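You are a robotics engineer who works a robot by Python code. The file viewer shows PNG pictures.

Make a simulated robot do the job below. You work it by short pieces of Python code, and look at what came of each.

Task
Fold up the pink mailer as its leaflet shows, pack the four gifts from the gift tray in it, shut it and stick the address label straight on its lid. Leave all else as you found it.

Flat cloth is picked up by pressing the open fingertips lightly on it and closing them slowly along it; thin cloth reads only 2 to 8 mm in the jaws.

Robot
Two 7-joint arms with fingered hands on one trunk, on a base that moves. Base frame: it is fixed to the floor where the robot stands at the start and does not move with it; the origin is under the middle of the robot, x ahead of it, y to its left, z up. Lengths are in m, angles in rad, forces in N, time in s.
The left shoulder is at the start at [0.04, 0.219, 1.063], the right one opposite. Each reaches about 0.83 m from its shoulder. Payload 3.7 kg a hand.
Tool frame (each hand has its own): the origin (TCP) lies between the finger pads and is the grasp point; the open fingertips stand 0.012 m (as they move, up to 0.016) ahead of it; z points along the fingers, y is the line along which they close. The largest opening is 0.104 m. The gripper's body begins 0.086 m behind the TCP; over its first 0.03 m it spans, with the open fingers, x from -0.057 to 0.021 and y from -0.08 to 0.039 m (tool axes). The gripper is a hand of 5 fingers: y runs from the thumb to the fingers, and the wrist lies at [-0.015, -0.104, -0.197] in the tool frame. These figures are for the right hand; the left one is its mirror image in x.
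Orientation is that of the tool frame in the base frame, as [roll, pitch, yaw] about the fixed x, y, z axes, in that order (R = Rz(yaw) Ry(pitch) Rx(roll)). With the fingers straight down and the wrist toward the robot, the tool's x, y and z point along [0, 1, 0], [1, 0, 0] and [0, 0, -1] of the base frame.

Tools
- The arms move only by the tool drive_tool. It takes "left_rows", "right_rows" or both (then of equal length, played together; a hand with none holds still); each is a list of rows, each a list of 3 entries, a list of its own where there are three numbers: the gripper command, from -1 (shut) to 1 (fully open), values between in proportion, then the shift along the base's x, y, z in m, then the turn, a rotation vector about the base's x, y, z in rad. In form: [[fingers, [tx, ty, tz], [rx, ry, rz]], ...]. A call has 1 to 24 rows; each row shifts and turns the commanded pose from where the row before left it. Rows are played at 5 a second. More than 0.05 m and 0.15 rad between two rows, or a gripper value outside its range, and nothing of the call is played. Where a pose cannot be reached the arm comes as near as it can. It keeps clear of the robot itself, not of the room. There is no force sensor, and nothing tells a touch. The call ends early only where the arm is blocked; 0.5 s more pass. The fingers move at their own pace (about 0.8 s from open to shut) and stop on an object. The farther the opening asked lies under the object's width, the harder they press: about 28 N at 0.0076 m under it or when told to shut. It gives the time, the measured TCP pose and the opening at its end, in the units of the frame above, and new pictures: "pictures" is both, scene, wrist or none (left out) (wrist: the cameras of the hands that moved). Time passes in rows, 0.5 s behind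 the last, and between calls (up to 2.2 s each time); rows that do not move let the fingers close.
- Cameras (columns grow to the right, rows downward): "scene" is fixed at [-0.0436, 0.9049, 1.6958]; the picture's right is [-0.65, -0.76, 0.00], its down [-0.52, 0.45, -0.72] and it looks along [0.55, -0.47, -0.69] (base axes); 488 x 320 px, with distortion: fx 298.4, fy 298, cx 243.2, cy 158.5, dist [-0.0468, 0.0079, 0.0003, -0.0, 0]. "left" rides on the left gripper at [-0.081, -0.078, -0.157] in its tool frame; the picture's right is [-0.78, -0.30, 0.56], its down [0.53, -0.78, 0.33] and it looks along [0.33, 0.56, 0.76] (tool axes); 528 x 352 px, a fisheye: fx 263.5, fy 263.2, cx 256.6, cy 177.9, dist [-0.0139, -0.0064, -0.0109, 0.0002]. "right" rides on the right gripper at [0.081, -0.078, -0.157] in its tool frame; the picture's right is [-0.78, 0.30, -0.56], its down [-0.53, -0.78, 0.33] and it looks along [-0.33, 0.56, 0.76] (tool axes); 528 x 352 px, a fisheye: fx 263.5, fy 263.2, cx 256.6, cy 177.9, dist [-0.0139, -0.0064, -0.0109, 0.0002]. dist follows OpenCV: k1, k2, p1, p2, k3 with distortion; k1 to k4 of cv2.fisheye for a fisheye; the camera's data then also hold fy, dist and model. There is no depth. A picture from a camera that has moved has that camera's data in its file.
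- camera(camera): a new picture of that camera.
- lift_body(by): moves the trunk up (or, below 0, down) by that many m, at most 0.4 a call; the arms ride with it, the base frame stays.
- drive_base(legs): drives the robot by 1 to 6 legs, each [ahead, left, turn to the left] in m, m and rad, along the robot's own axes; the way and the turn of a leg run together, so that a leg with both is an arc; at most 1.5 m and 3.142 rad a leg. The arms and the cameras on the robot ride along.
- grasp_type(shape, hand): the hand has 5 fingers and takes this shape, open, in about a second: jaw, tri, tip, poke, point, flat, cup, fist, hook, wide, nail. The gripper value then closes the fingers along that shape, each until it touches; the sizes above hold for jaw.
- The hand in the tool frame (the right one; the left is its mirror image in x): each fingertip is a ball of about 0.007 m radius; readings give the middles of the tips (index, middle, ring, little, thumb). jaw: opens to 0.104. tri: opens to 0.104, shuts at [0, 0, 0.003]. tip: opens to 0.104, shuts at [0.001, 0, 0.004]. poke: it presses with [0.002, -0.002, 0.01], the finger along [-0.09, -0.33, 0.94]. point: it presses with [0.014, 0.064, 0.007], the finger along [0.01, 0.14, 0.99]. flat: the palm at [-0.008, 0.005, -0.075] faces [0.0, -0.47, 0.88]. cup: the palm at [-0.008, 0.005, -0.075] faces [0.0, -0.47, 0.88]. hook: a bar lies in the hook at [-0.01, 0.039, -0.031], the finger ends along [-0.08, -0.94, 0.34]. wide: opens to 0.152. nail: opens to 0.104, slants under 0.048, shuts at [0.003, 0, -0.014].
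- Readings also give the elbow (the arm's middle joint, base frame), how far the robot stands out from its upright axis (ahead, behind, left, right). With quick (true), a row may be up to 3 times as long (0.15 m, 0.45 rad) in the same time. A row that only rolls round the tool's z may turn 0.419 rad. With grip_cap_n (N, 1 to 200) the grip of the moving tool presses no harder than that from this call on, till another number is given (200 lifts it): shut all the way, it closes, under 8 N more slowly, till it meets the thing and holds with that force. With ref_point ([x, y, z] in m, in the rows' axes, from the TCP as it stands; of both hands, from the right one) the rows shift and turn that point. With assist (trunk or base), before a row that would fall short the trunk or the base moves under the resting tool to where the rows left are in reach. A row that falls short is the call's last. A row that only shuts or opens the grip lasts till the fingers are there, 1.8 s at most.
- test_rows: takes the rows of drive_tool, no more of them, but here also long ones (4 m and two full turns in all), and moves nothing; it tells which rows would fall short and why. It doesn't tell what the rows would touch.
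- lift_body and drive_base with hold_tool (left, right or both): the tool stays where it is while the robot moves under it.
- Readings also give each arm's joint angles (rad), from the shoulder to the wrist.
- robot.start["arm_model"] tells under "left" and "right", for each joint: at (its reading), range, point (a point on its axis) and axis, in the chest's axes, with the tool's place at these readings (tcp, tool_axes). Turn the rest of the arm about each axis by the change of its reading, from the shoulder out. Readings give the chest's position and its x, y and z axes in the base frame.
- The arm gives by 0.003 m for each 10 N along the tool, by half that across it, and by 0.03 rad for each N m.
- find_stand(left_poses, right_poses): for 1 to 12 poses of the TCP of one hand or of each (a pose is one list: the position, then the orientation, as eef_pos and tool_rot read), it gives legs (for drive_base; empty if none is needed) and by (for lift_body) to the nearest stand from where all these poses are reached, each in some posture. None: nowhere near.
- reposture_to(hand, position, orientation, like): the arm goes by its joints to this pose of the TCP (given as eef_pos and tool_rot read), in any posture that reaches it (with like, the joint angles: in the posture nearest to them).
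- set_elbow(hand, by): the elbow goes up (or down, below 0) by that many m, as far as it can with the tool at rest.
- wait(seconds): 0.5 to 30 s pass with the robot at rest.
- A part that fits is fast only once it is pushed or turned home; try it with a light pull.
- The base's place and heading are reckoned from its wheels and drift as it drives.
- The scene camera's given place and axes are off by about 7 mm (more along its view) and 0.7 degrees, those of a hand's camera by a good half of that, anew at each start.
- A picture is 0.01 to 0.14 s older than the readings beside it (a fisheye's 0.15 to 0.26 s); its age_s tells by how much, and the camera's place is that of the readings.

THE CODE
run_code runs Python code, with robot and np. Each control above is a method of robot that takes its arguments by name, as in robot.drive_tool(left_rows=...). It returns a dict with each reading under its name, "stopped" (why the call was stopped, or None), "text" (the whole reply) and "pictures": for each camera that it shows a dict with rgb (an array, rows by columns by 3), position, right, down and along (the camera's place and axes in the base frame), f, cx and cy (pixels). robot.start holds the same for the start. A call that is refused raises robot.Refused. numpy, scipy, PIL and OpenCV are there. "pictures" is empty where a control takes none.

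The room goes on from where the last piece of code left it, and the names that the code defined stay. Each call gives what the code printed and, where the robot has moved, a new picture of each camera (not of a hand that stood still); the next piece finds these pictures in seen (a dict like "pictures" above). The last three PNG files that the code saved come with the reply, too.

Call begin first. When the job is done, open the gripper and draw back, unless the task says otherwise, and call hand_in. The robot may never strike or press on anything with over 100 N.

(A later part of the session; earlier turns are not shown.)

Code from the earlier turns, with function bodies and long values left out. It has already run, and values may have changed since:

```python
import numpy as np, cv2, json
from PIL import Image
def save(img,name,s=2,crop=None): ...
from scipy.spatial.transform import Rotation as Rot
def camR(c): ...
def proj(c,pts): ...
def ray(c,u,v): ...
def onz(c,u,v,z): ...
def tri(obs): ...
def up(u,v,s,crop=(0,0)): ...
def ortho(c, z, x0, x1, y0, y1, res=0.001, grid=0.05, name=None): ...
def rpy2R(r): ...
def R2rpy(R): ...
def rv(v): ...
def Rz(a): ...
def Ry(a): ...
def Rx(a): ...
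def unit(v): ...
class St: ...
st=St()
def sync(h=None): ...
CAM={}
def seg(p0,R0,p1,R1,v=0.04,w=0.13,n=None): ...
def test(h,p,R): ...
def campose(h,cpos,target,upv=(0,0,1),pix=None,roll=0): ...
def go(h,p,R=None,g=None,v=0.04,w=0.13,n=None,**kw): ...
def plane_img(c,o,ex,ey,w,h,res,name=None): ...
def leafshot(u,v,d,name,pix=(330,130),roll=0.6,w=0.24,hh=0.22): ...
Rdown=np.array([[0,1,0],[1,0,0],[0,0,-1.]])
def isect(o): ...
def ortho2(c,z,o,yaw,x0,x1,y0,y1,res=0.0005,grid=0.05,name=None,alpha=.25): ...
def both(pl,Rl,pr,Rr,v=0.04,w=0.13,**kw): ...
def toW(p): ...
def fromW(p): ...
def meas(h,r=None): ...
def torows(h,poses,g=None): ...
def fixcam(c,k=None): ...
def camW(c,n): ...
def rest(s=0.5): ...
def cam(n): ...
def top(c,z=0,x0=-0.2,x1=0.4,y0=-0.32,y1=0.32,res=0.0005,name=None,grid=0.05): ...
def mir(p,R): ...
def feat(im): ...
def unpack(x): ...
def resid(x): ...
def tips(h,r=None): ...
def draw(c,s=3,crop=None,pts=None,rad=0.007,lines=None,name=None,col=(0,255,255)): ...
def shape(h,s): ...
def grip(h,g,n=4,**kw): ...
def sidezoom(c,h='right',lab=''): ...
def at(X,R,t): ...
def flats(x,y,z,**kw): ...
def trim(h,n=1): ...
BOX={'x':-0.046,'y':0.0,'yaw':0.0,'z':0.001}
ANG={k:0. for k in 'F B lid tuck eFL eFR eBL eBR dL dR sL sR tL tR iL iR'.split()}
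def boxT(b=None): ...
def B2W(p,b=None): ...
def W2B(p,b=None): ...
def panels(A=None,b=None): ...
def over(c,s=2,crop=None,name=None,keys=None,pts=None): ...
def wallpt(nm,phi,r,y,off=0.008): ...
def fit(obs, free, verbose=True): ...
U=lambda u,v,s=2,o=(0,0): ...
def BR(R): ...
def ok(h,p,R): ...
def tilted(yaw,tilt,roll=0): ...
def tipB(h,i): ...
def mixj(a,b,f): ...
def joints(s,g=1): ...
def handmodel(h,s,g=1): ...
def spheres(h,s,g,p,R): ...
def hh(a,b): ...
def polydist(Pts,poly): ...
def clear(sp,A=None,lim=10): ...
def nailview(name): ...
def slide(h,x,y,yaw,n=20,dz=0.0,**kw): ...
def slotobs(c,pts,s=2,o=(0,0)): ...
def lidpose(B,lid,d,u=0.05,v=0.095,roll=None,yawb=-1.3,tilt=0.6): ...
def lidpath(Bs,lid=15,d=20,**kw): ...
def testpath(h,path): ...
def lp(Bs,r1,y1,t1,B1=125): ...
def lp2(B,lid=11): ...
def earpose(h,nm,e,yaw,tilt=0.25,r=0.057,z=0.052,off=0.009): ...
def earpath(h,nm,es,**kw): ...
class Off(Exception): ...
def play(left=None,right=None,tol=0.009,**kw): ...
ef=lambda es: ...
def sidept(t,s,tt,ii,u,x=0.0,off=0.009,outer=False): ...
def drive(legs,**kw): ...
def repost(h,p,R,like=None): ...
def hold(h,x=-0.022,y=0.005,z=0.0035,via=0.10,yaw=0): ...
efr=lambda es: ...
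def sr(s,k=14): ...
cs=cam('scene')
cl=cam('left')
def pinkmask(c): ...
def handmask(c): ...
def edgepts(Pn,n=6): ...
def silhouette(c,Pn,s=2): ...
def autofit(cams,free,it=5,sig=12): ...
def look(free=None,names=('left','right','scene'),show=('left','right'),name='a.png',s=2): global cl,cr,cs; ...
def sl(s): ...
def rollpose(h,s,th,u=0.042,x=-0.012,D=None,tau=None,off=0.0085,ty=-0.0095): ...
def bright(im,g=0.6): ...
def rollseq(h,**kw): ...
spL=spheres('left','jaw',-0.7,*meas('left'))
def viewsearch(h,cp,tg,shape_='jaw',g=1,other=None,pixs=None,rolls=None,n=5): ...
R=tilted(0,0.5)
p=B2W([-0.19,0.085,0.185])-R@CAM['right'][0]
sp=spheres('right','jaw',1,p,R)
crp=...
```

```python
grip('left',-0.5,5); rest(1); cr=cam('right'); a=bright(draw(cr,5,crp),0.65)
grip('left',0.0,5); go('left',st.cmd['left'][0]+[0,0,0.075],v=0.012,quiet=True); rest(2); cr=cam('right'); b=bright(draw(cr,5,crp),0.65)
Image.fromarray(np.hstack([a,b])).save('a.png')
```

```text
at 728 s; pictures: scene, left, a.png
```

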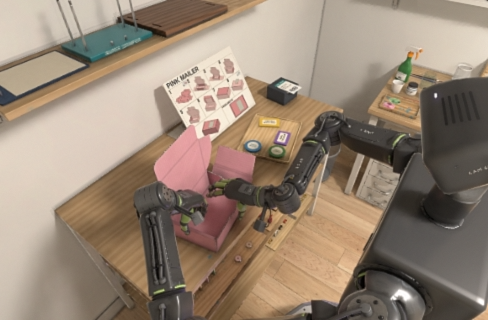

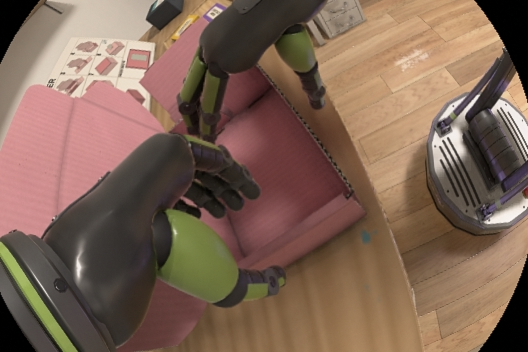

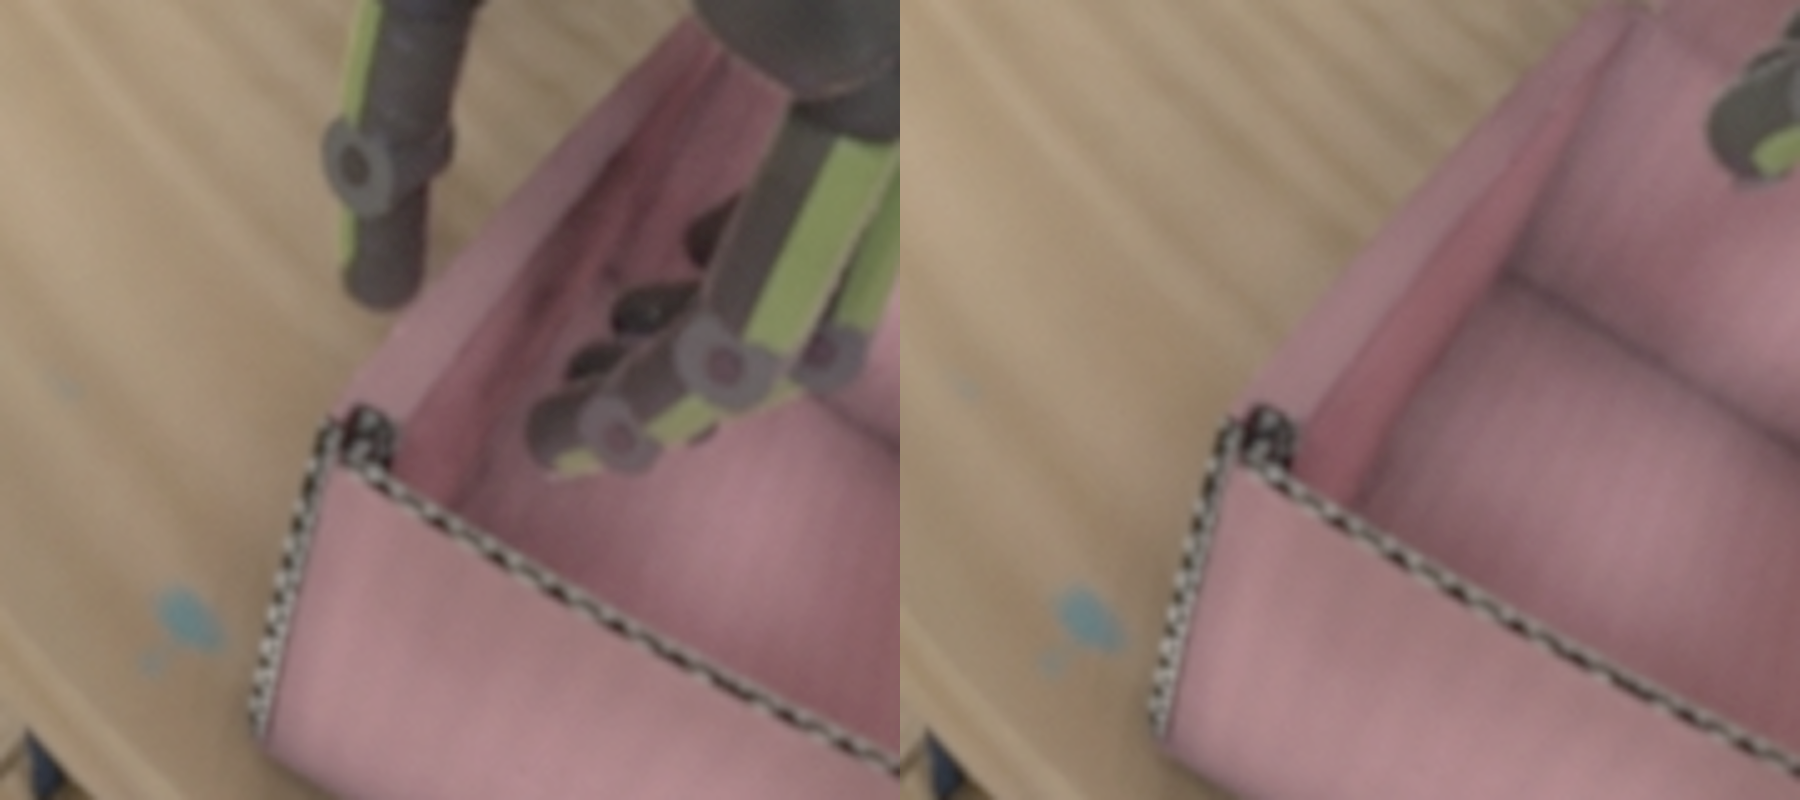

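```python
go('right',st.cmd['right'][0]+[-0.02,0,0.08],v=0.02,quiet=True)
go('right',[-0.17,-0.27,0.2],Rz(0.8)@Rdown,v=0.025,quiet=True)
go('left',st.cmd['left'][0]+[-0.02,0,0.03],v=0.02,quiet=True)
go('left',B2W([-0.09,0.06,0.15]),tilted(0,0),v=0.025,quiet=True); grip('left',1,4)
hold('left',y=0.03,via=0.11)
ANG.update(tL=90,iL=90,sL=90,F=88.5,B=87,sR=55,tR=2,iR=2)
look(show=('left','right'))
Image.fromarray(bright(draw(cl,6,(280,0,460,150)),0.6)).save('b.png')
```

```text
left at [-0.1318 -0.0013  0.0177] err [ 1.5536 -0.2161  5.0832] rot err 0.013 open 0.1038
[1.9 0.2 0.7] [10.7982 10.1166 13.9987 32.8941 18.6175]
at 749 s; pictures: scene, right, left, a.png, b.png
```

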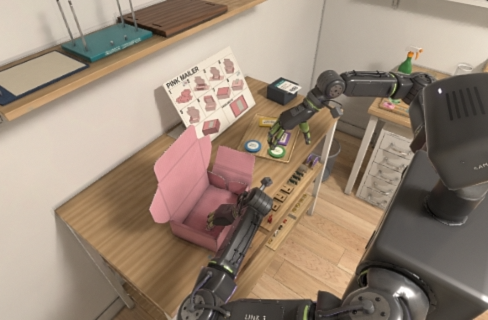

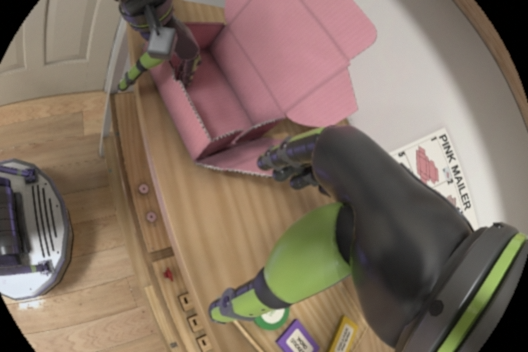

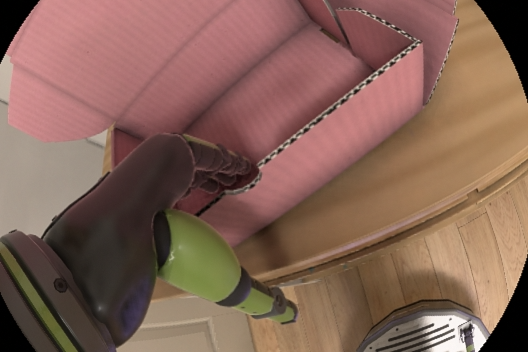

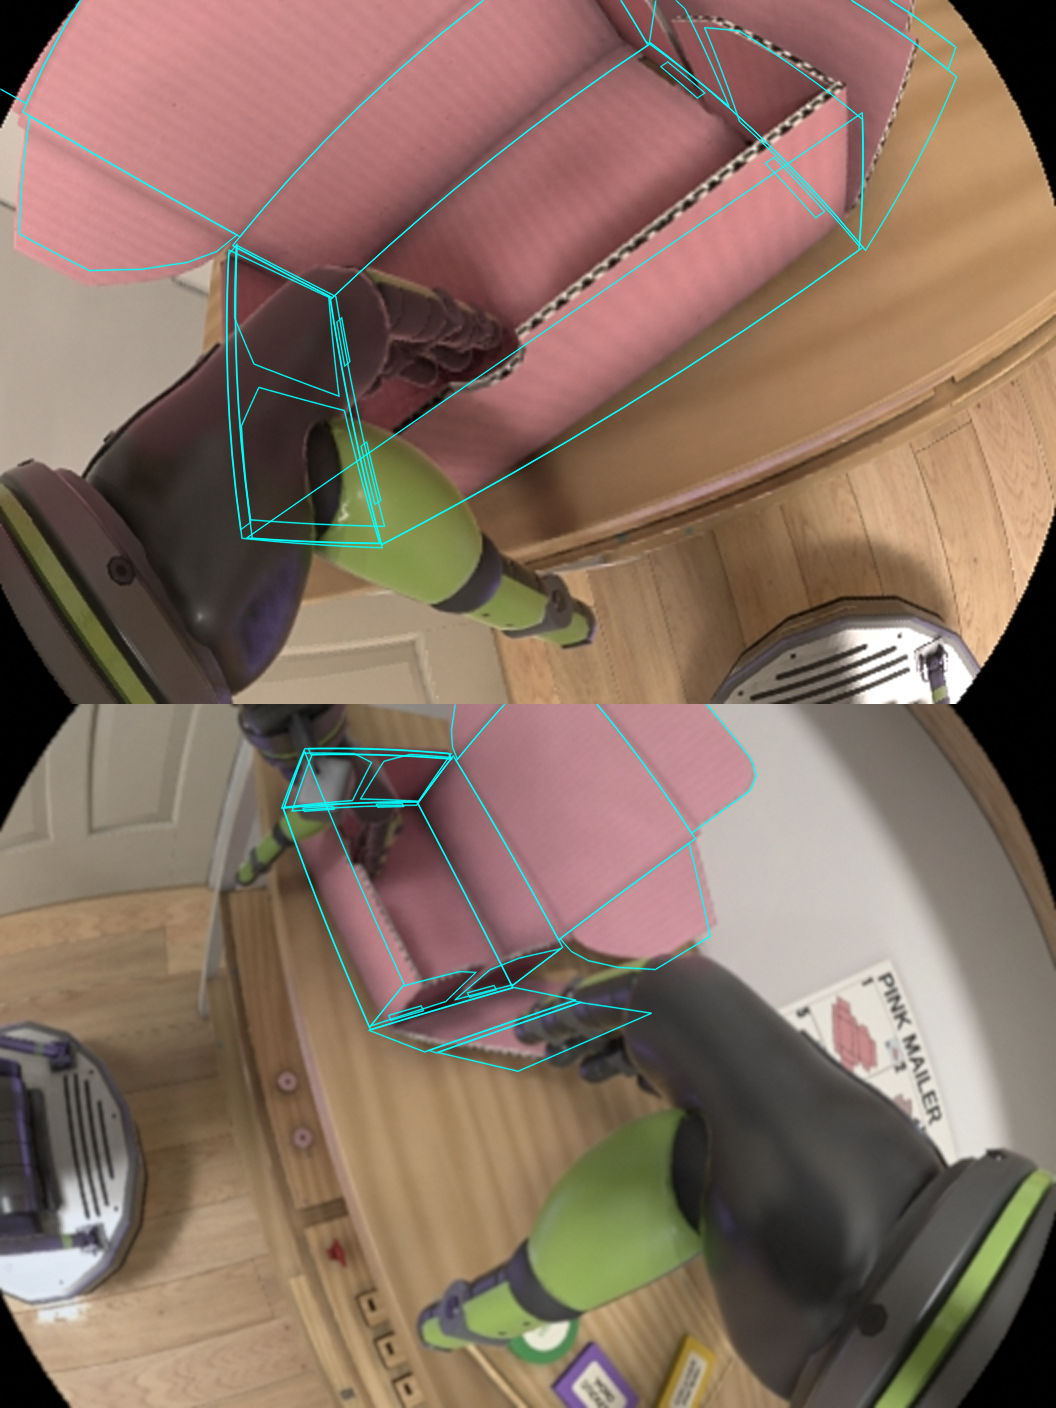

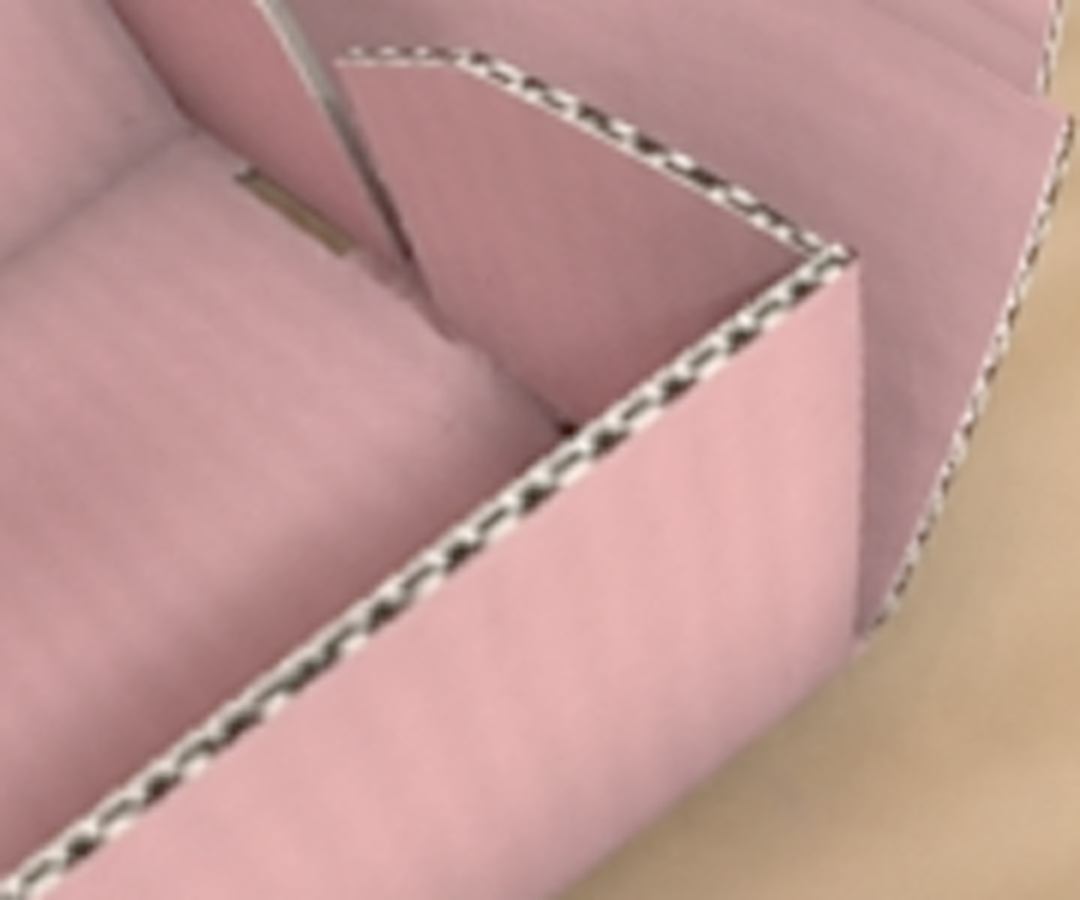

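```python
o=(280,0)
fit([(cl,U(233,178,6,o),None,(57,-110.5,1)),(cl,U(343,257,6,o),None,(25,-110.5,1)),(cl,U(853,655,6,o),None,(-78.5,-117.5,0)),(cl,U(20,880,6,o),'F',(1,2)),(cl,U(400,605,6,o),'F',(1,2)),(cl,U(825,265,6,o),'F',1),(cl,U(340,60,6,o),'eFR',2)],['x','y','yaw','F','eFR'])
autofit([cl,cr,cs],['B','lid','sR','tR'])
spL=spheres('left','jaw',1,*meas('left'))
out=B2W([0,1,0])-B2W([0,0,0]); outR=-out
KP=[(44,1),(50,2),(60,4),(75,10),(90,14),(90,30),(90,45),(90,55),(90,65),(90,75),(90,83),(90,90)]
for s,th in KP[::2]:
    p,R,g=rollpose('right',s,th); sp=spheres('right','jaw',g,p,R)
    print(s,th,round(g,2),clear(sp,dict(ANG,sR=max(s,55),tR=th,iR=th),lim=10),hh(sp,spL)[0])
p,R,g=rollpose('right',44,1)
print(testpath('right',[(p+outR*0.05+[0,0,0.04],R),(p+outR*0.05,R)]+[rollpose('right',s,th)[:2] for s,th in KP])); print(p+outR*0.05,p+outR*0.05+R@[-0.015,-0.104,-0.197])
Image.fromarray(np.vstack([over(cl,2),over(cr,2)])).save('a.png')
```

```text
{'x': -42.5, 'y': -12.9, 'yaw': 10.9, 'F': 85.4, 'eFR': 93.8} res [ 0.   0.3 -0.1  0.8  0.1  1.4  0.  -1.8  2.  -0.1 -0.8 -1.5]
{'B': 89.6, 'lid': -4.0, 'sR': 58.0, 'tR': 2.2} n [51, 83, 124] med 0.87
44 1 -0.1 {} 209.7
60 4 -0.1 {'iR': (-0.9, 'm2')} 179.6
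90 14 -0.1 {'iR': (0.3, 'm3')} 109.7
90 45 -0.1 {'eFR': (8.8, 't3'), 'sR': (2.1, 't3'), 'tR': (5.2, 't3'), 'iR': (-0.2, 'm3')} 74.5
90 65 -0.22 {'eFR': (8.6, 't3'), 'sR': (2.1, 't3'), 'tR': (8.0, 't2'), 'iR': (-0.2, 'm3')} 72.6
90 83 -0.59 {'eFR': (8.4, 't3'), 'sR': (2.0, 't3'), 'tR': (7.9, 't2'), 'iR': (-0.1, 'm3')} 77.4
right hand would fall short: row 1, 2, 3, 4, 5, 6 (row 1: the arm is stretched; short by 0.037 m and 0.227 rad; another posture of the arm reaches the last pose; with assist the robot looks for a place from which the rows are in reach)
[-0.0001 -0.2978  0.0649] [ 0.054  -0.5003  0.1417]
at 751 s; pictures: scene, a.png
```

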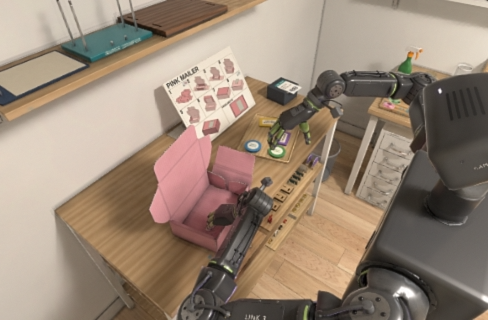

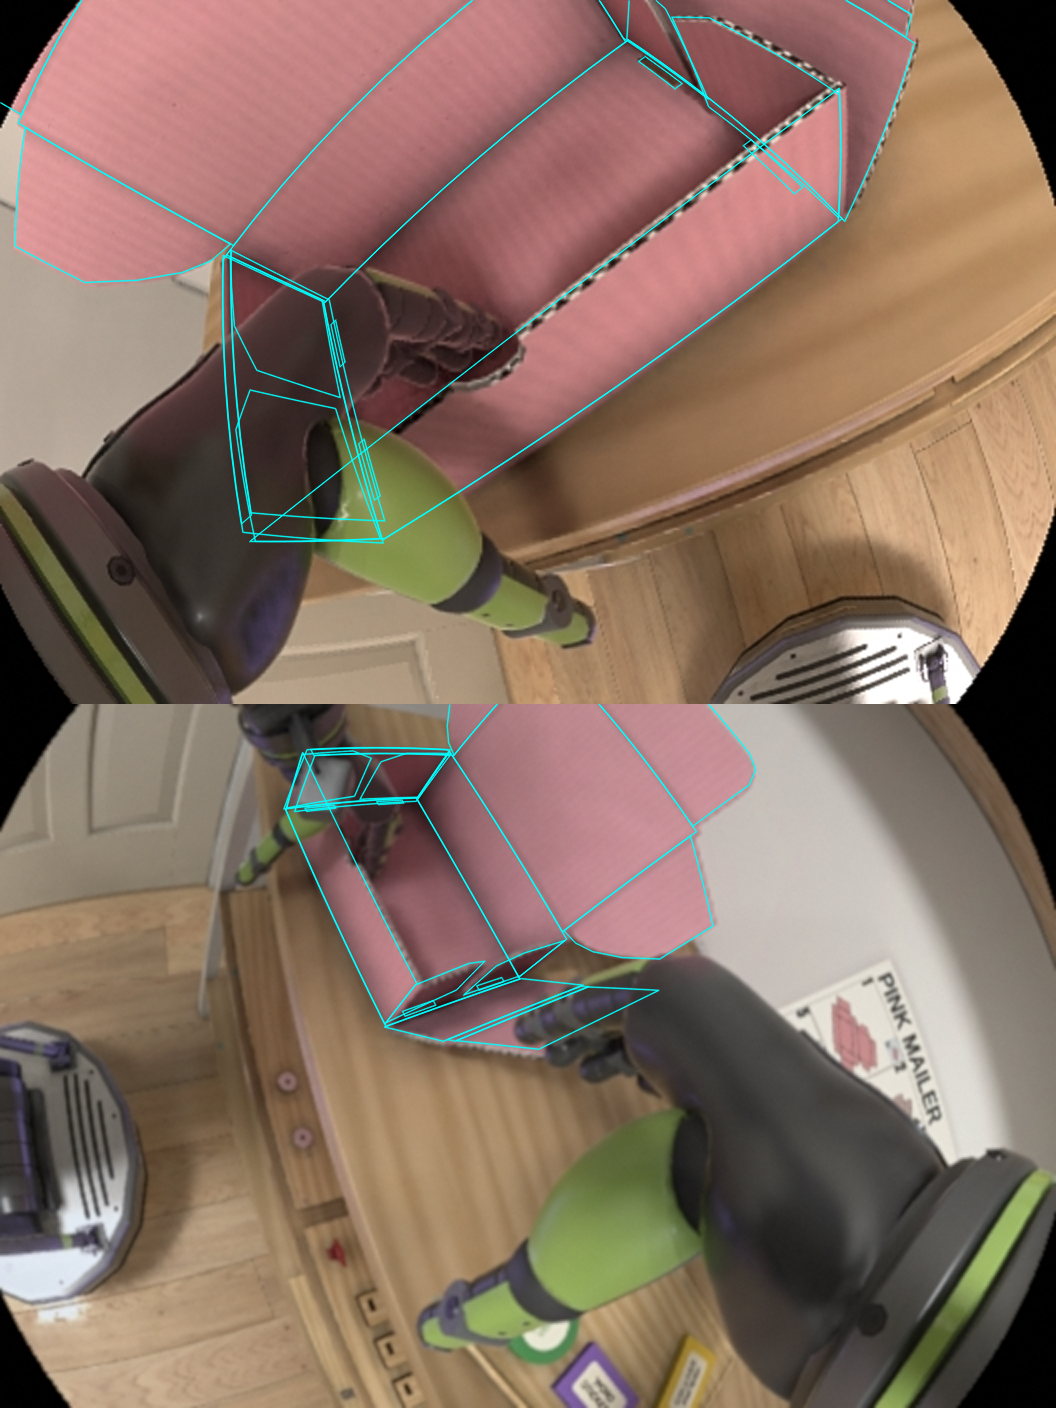

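```python
pL,RLh=st.cmd['left']
go('left',pL+[0,0,0.016],v=0.005,quiet=True)
drive([[0.09,-0.05,0]],hold_tool='left')
print(meas('left')[0]-pL); print(trim('left'))
go('left',pL+[0,0,0.016],RLh,v=0.005,quiet=True); go('left',pL,RLh,v=0.003)
p,R,g=rollpose('right',46,1)
print(testpath('right',[(p+outR*0.04+[0,0,0.06],R),(p+outR*0.04,R)]+[rollpose('right',s,th)[:2] for s,th in KP[1:]]))
look()
```

```text
None chest [-0.5065 -0.0916  0.3456] [0.0368, 0.4172, 0.217]
[ 0.0011 -0.0006  0.017 ]
[ 0.   0.  -0.1]
left at [-0.1319 -0.0009  0.017 ] err [1.4262 0.1212 4.3832] rot err 0.018 open 0.1029
every row is in reach
at 761 s; pictures: scene, right, a.png
```

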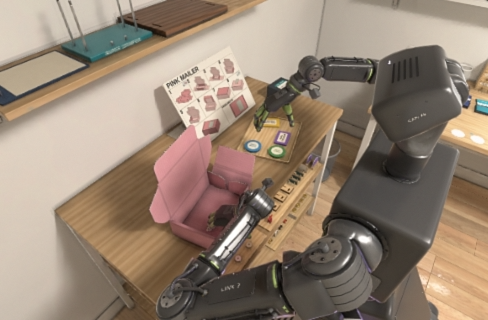

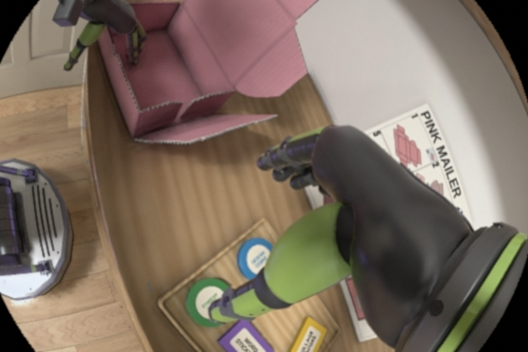

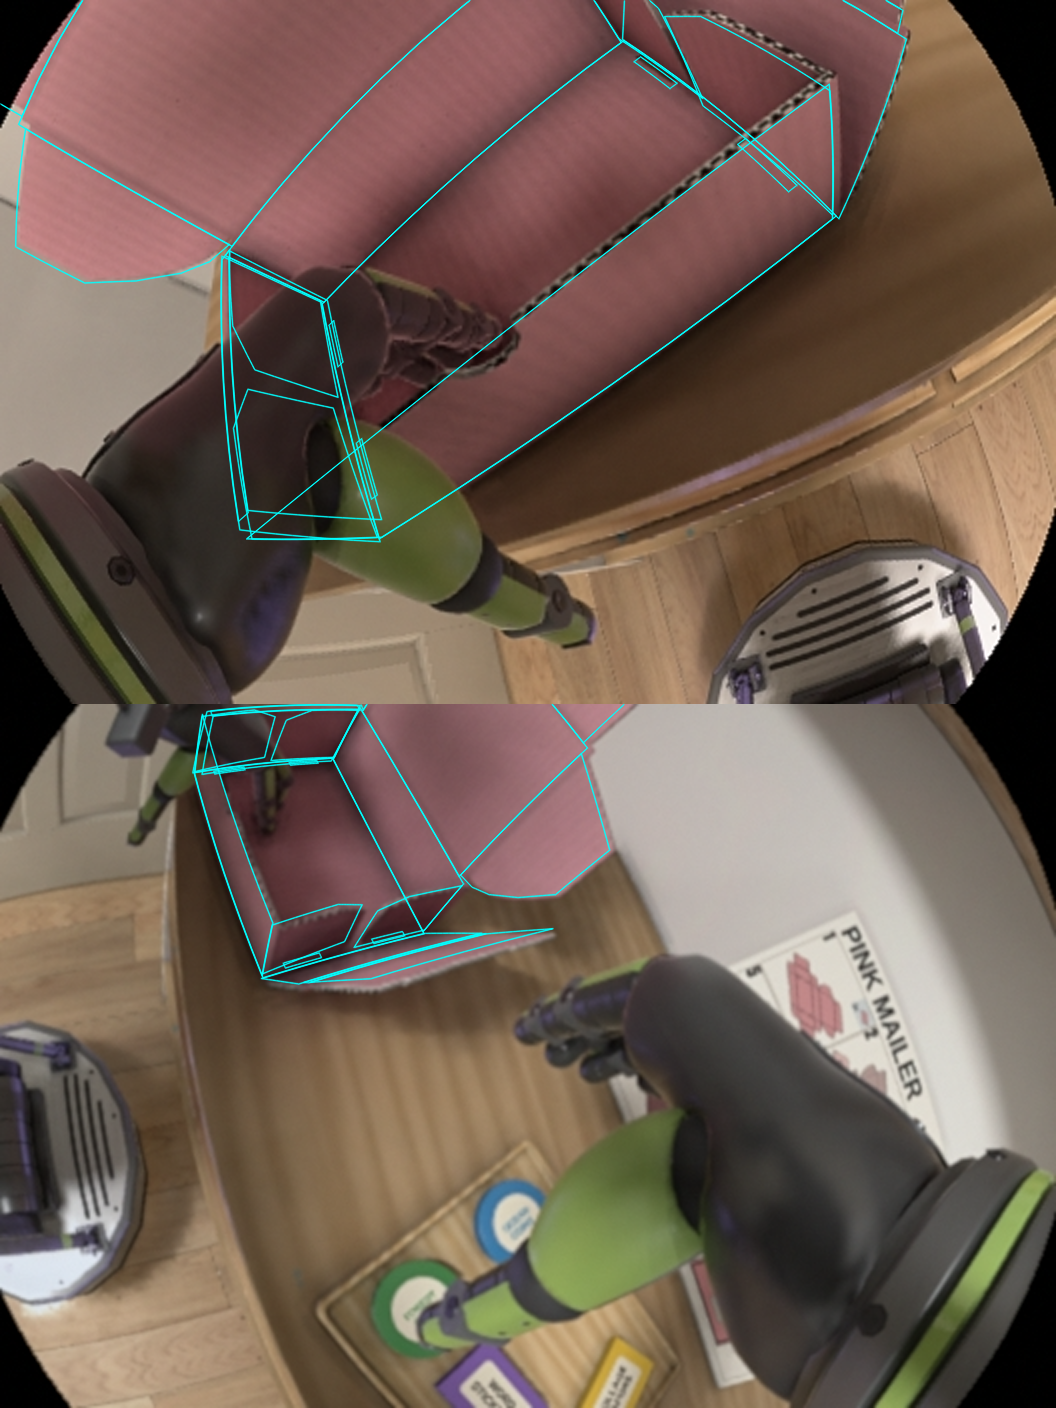

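```python
BOX['y']-=0.0005; ANG['F']=87.5
grip('right',-0.1,5,grip_cap_n=22)
go('right',p+outR*0.04+[0,0,0.06],R,v=0.02,quiet=True); go('right',p+outR*0.04,R,v=0.015,quiet=True); print(trim('right'),tips('right')[4]); go('right',p,R,v=0.01,quiet=True)
seq=[(s,np.interp(s,[50,60,75,90],[2,4,10,14])) for s in np.arange(50,90.1,3.076)]+[(90,th) for th in np.arange(17,44.1,3)]
play(right=[rollpose('right',s,th)[:2] for s,th in seq]); rest()
ANG.update(sR=90,tR=44,iR=44); look(); print(tipB('right',1),tipB('right',4))
```

```text
[-0.1  1.   0.2] [ 0.002  -0.3057  0.0447]
right at [-0.0352 -0.1143  0.086 ] err [ 0.2663 -0.5783  3.2115] rot err 0.007 open 0.0484
[ -0.6 -70.1  93.1] [ -11.9 -130.6   69. ]
at 778 s; pictures: scene, right, a.png
```

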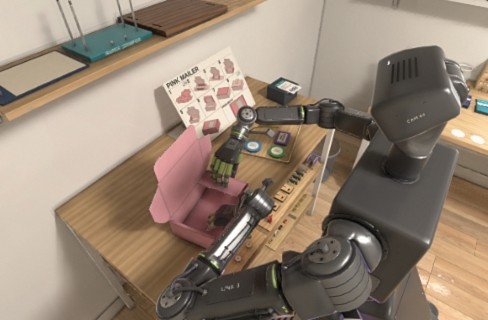

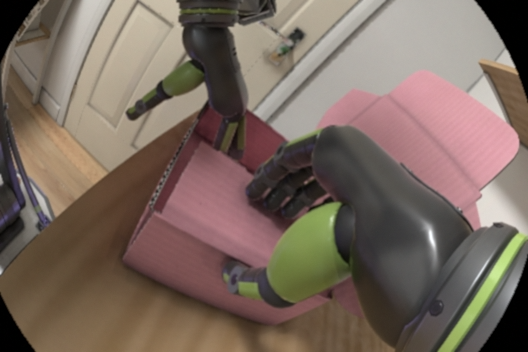

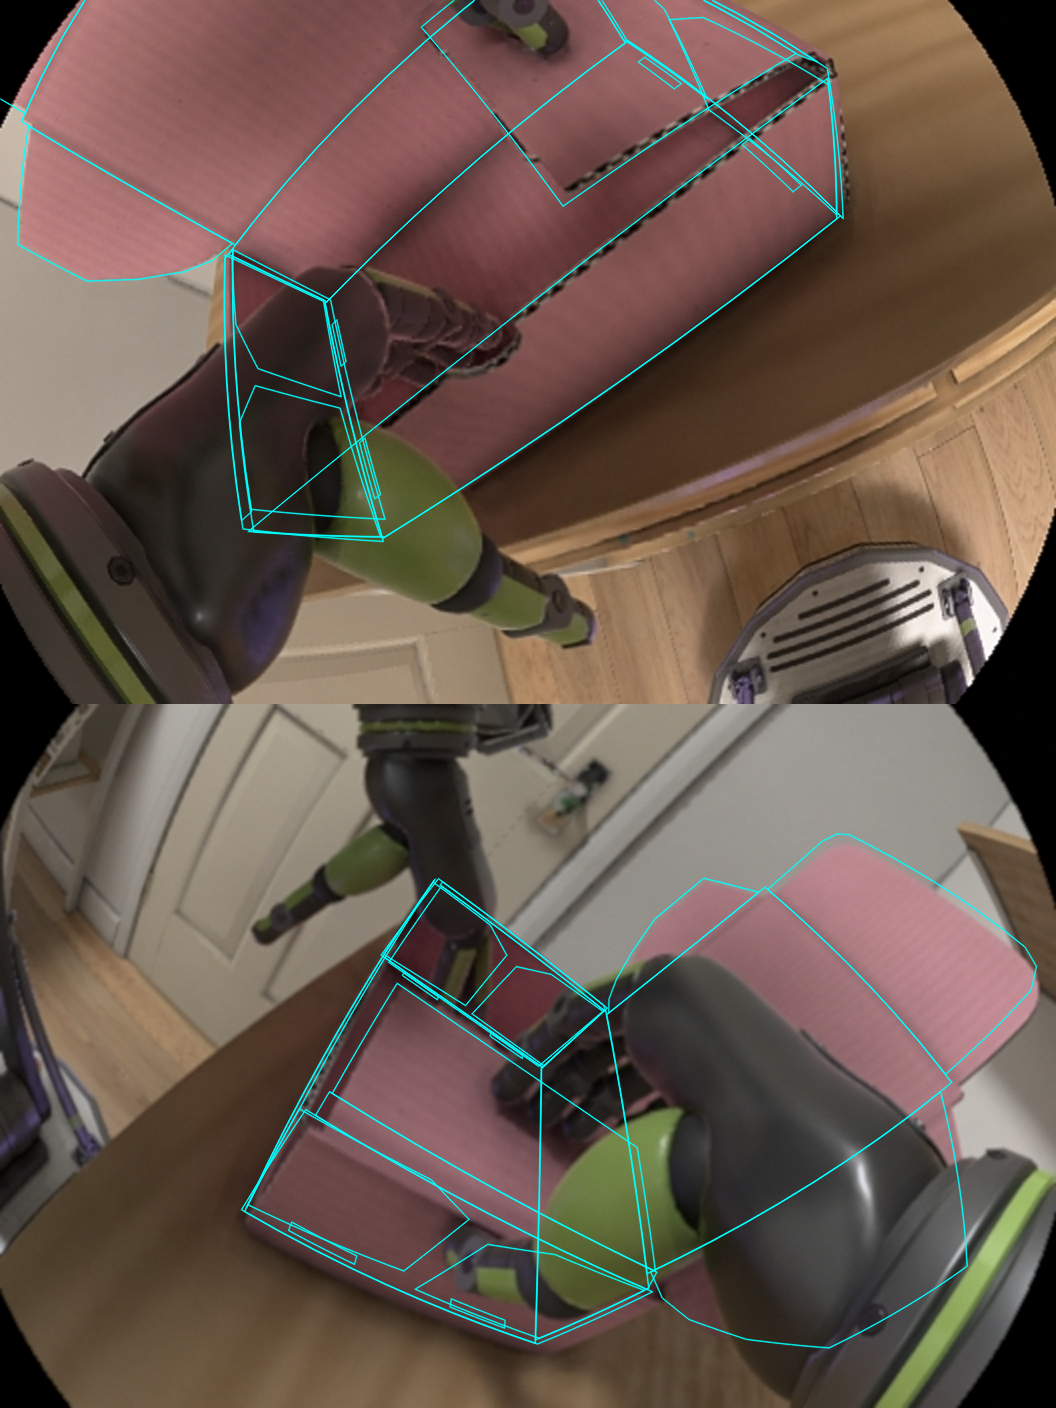

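```python
BOX['x']+=outR[0]*0.0022; BOX['y']+=outR[1]*0.0022
SQ=rollseq('right',ty=-0.0095)
play(right=[(q[0],q[1],q[2]) for t,q in SQ if t<=75],tol=0.012); rest()
ANG.update(tR=73,iR=73); look(show=None); a=over(cl,2); print(tipB('right',1),tipB('right',4))
play(right=[(q[0],q[1],q[2]) for t,q in SQ if 75<t],tol=0.012); rest(); print(tipB('right',1),tipB('right',4),st.last['right_opening'])
e=meas('right')[0]-st.cmd['right'][0]
go('right',st.cmd['right'][0]+[0,0,max(0,e[2])]+outR*0.002,v=0.002)
grip('right',-1,6,grip_cap_n=22); rest(2); print(tipB('right',1),tipB('right',4),st.last['right_opening'])
ANG.update(tR=90,iR=90); look(show=None); Image.fromarray(np.vstack([a,over(cl,2)])).save('a.png')
```

```text
right at [-0.0348 -0.1196  0.0529] err [-0.3973 -0.305   2.9378] rot err 0.007 open 0.0327
[ -1.  -78.7  49.2] [ -13.4 -126.    47.1]
right at [-0.0327 -0.1244  0.0469] err [-0.1731  5.0394  9.2035] rot err 0.012 open 0.0223
[  0.2 -92.6  43.8] [ -11.3 -122.7   45.3] 0.0221
right at [-0.0334 -0.1268  0.0472] err [-1.3074  4.6128  0.3   ] rot err 0.008 open 0.019
[ -2.1 -95.2  42.6] [ -12.4 -124.2   45. ] 0.0179
at 790 s; pictures: scene, right, a.png
```

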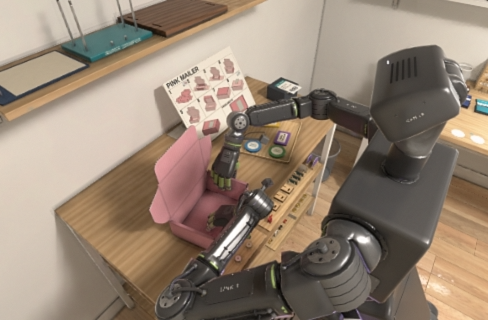

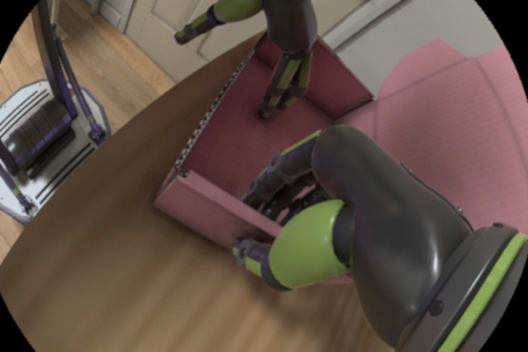

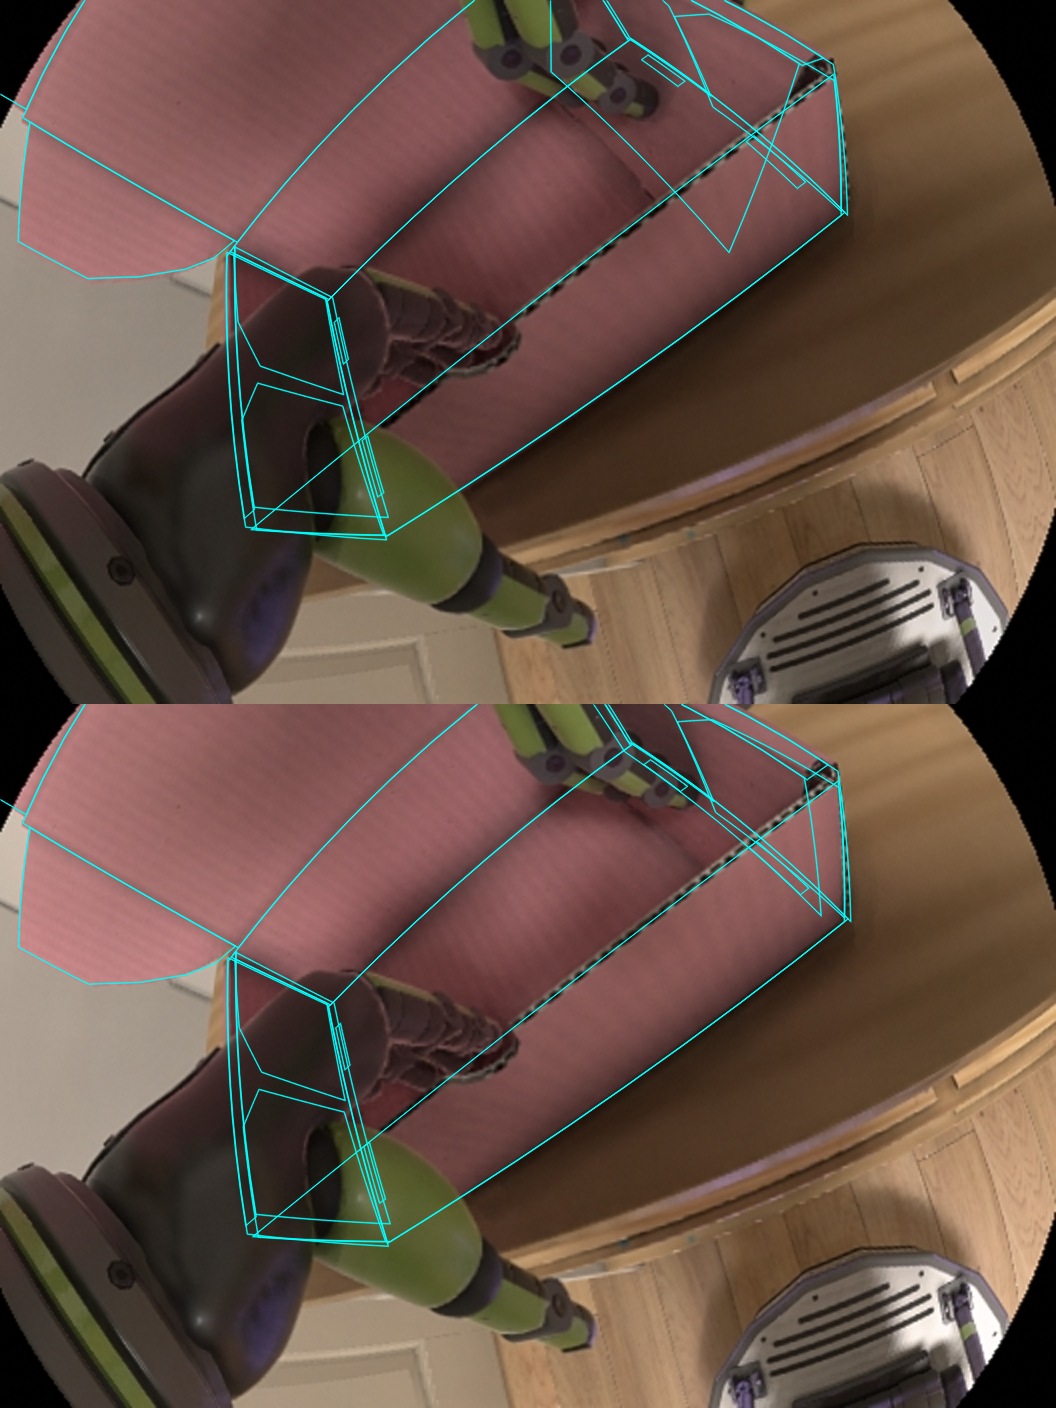

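```python
rest(3); print(st.last['right_opening'])
go('right',st.cmd['right'][0]+out*0.003,v=0.002); print(st.last['right_opening'])
go('left',st.cmd['left'][0]+[0,0,0.014],v=0.004,quiet=True); print(st.last['right_opening'])
for i in range(5):
    rest(2); print(st.last['right_opening'],tipB('right',1),tipB('right',4),((meas('right')[0]-st.cmd['right'][0])*1000).round(1))
```

```text
0.0181
right at [-0.0336 -0.1264  0.0473] err [-0.9445  2.1238  0.4   ] rot err 0.004 open 0.0183
0.0183
0.0186
0.0186 [ -0.8 -98.7  45.5] [ -12.  -126.9   46.8] [-0.   0.3  1.4]
0.0177 [ -0.6 -98.8  45.6] [ -11.8 -126.9   46.9] [0.2 0.2 1.5]
0.0177 [ -0.7 -98.8  45.6] [ -11.9 -126.9   46.9] [0.1 0.2 1.5]
0.016 [ -2.6 -98.5  45.8] [ -12.2 -124.2   45.7] [-0.6  1.4  1.5]
0.0159 [  -1.4 -100.1   46. ] [ -12.3 -124.4   45.7] [-0.6  1.2  1.5]
at 806 s; pictures: scene, left
```

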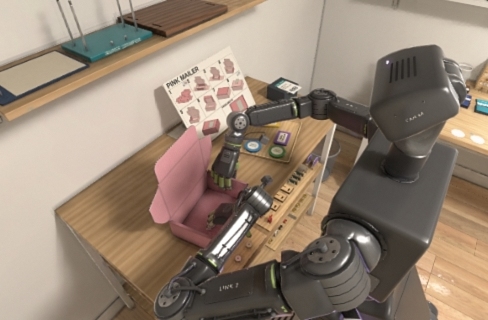

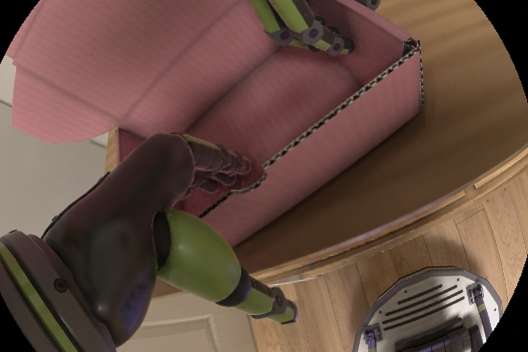

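```python
grip('right',-1,4,grip_cap_n=28)
for i in range(6):
    rest(2); print(st.last['right_opening'],tipB('right',1),tipB('right',4),((meas('right')[0]-st.cmd['right'][0])*1000).round(1))
    if st.last['right_opening']<0.0105: break
```

```text
0.0105 [  -0.6 -100.7   45.5] [ -10.8 -120.    45.6] [0.1 2.1 1.2]
0.0097 [  -0.5 -100.6   45.8] [ -13.1 -120.    44.8] [0.1 2.3 1.4]
at 811 s; pictures: scene, right
```

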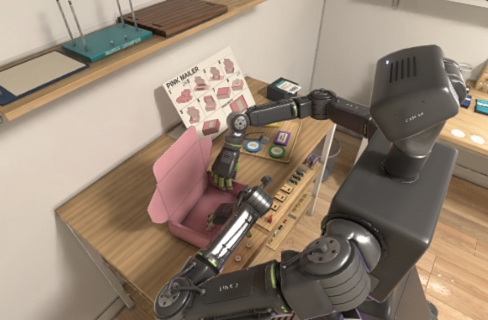

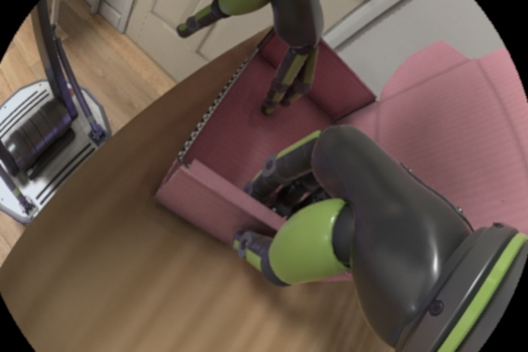

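```python
rest(2); print(st.last['right_opening'])
grip('right',-0.1,6); go('right',st.cmd['right'][0]+[0,0,0.075],v=0.012,quiet=True); rest(2)
cl=cam('left'); a=bright(draw(cl,5,(270,0,460,150)),0.65)
go('left',st.cmd['left'][0]+[0,0,0.10],v=0.015,quiet=True)
go('right',[-0.1,-0.2,0.19],Rz(0.7)@Rdown,v=0.025,quiet=True)
go('left',[-0.12,0.11,0.17],Rz(-0.3)@Rdown,v=0.025,quiet=True); rest()
look(['x','y','yaw','B','lid','tuck','dL','dR']); Image.fromarray(a).save('b.png')
```

```text
0.0087
{'x': -38.8, 'y': -8.8, 'yaw': 11.7, 'B': 84.5, 'lid': -2.1, 'tuck': 21.0, 'dL': 20.4, 'dR': 5.8} n [94, 98, 96] med 0.59
at 827 s; pictures: scene, right, left, a.png, b.png
```

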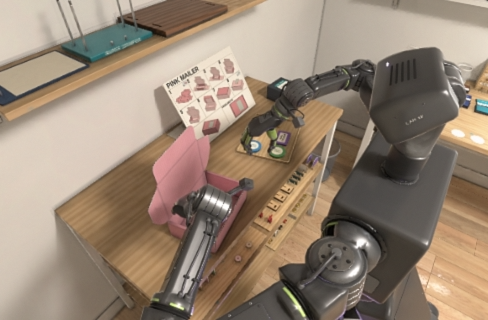

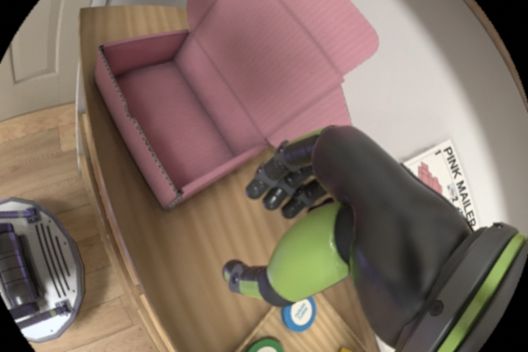

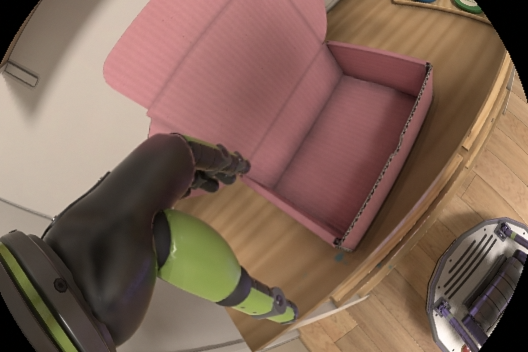

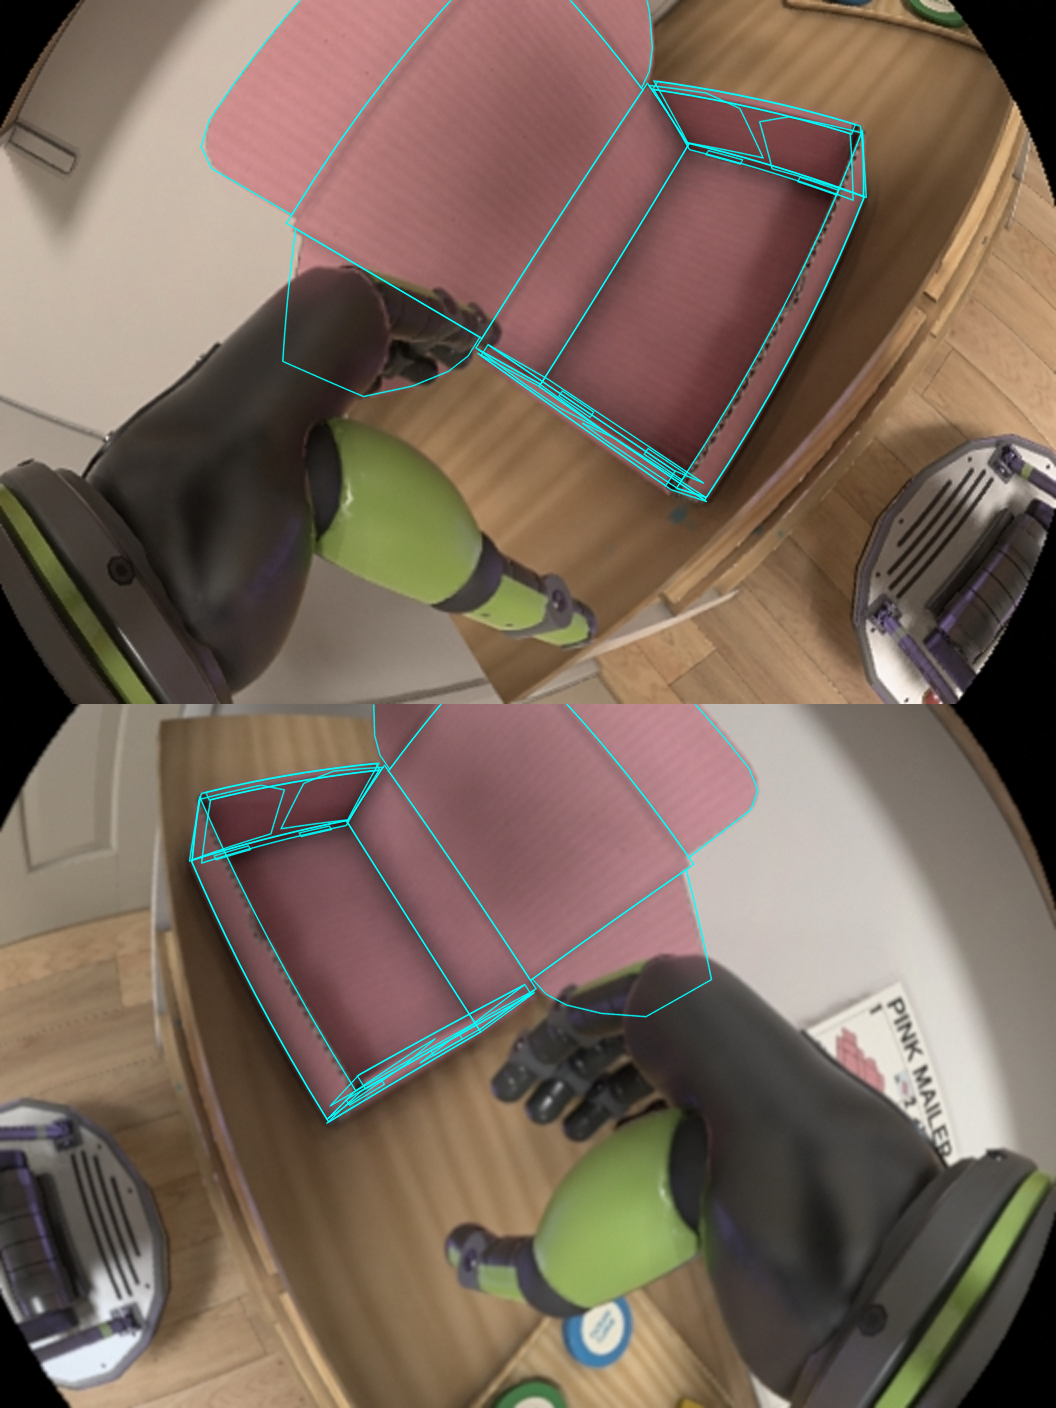

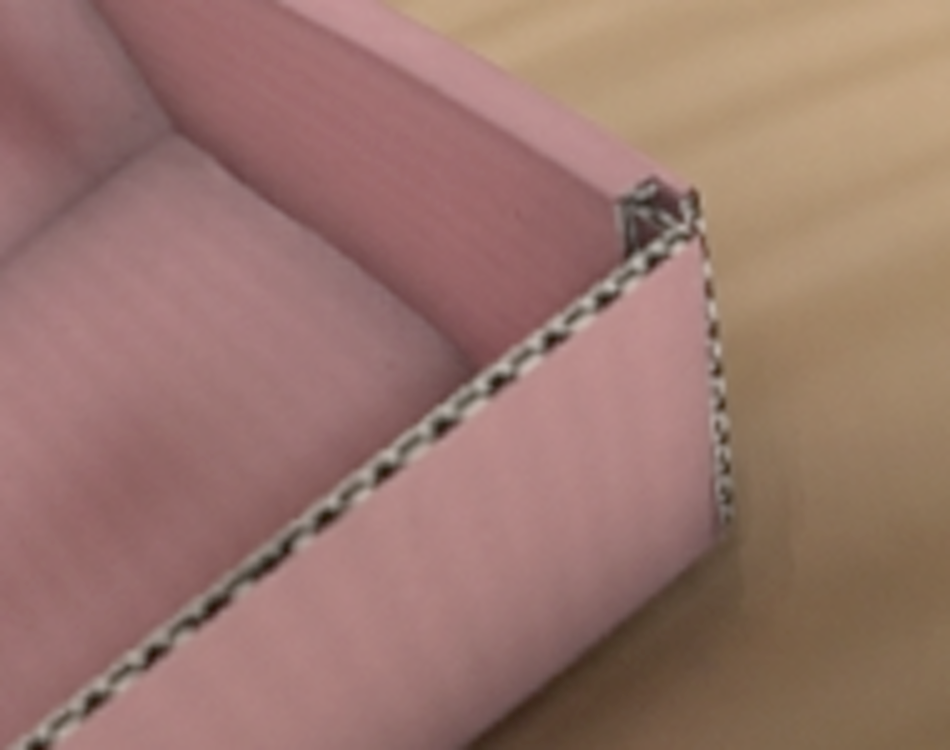

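```python
ANG.update(B=87,lid=-2,tuck=2,dL=6,dR=1,F=87)
G=[]
for p,R in [([-0.02,-0.56,0.17],Rz(0.15)@Rdown),([-0.10,-0.50,0.11],Rz(-0.1)@Ry(-0.3)@Rdown)]:
    if ok('right',p,R): go('right',p,R,v=0.03,quiet=True); rest(); G.append(cam('right'))
Image.fromarray(np.hstack([top(c,0.016,-0.16,0.18,-0.64,-0.28,res=0.0005) for c in G])).save('a.png')
```

```text
at 833 s; pictures: scene, right, a.png
```

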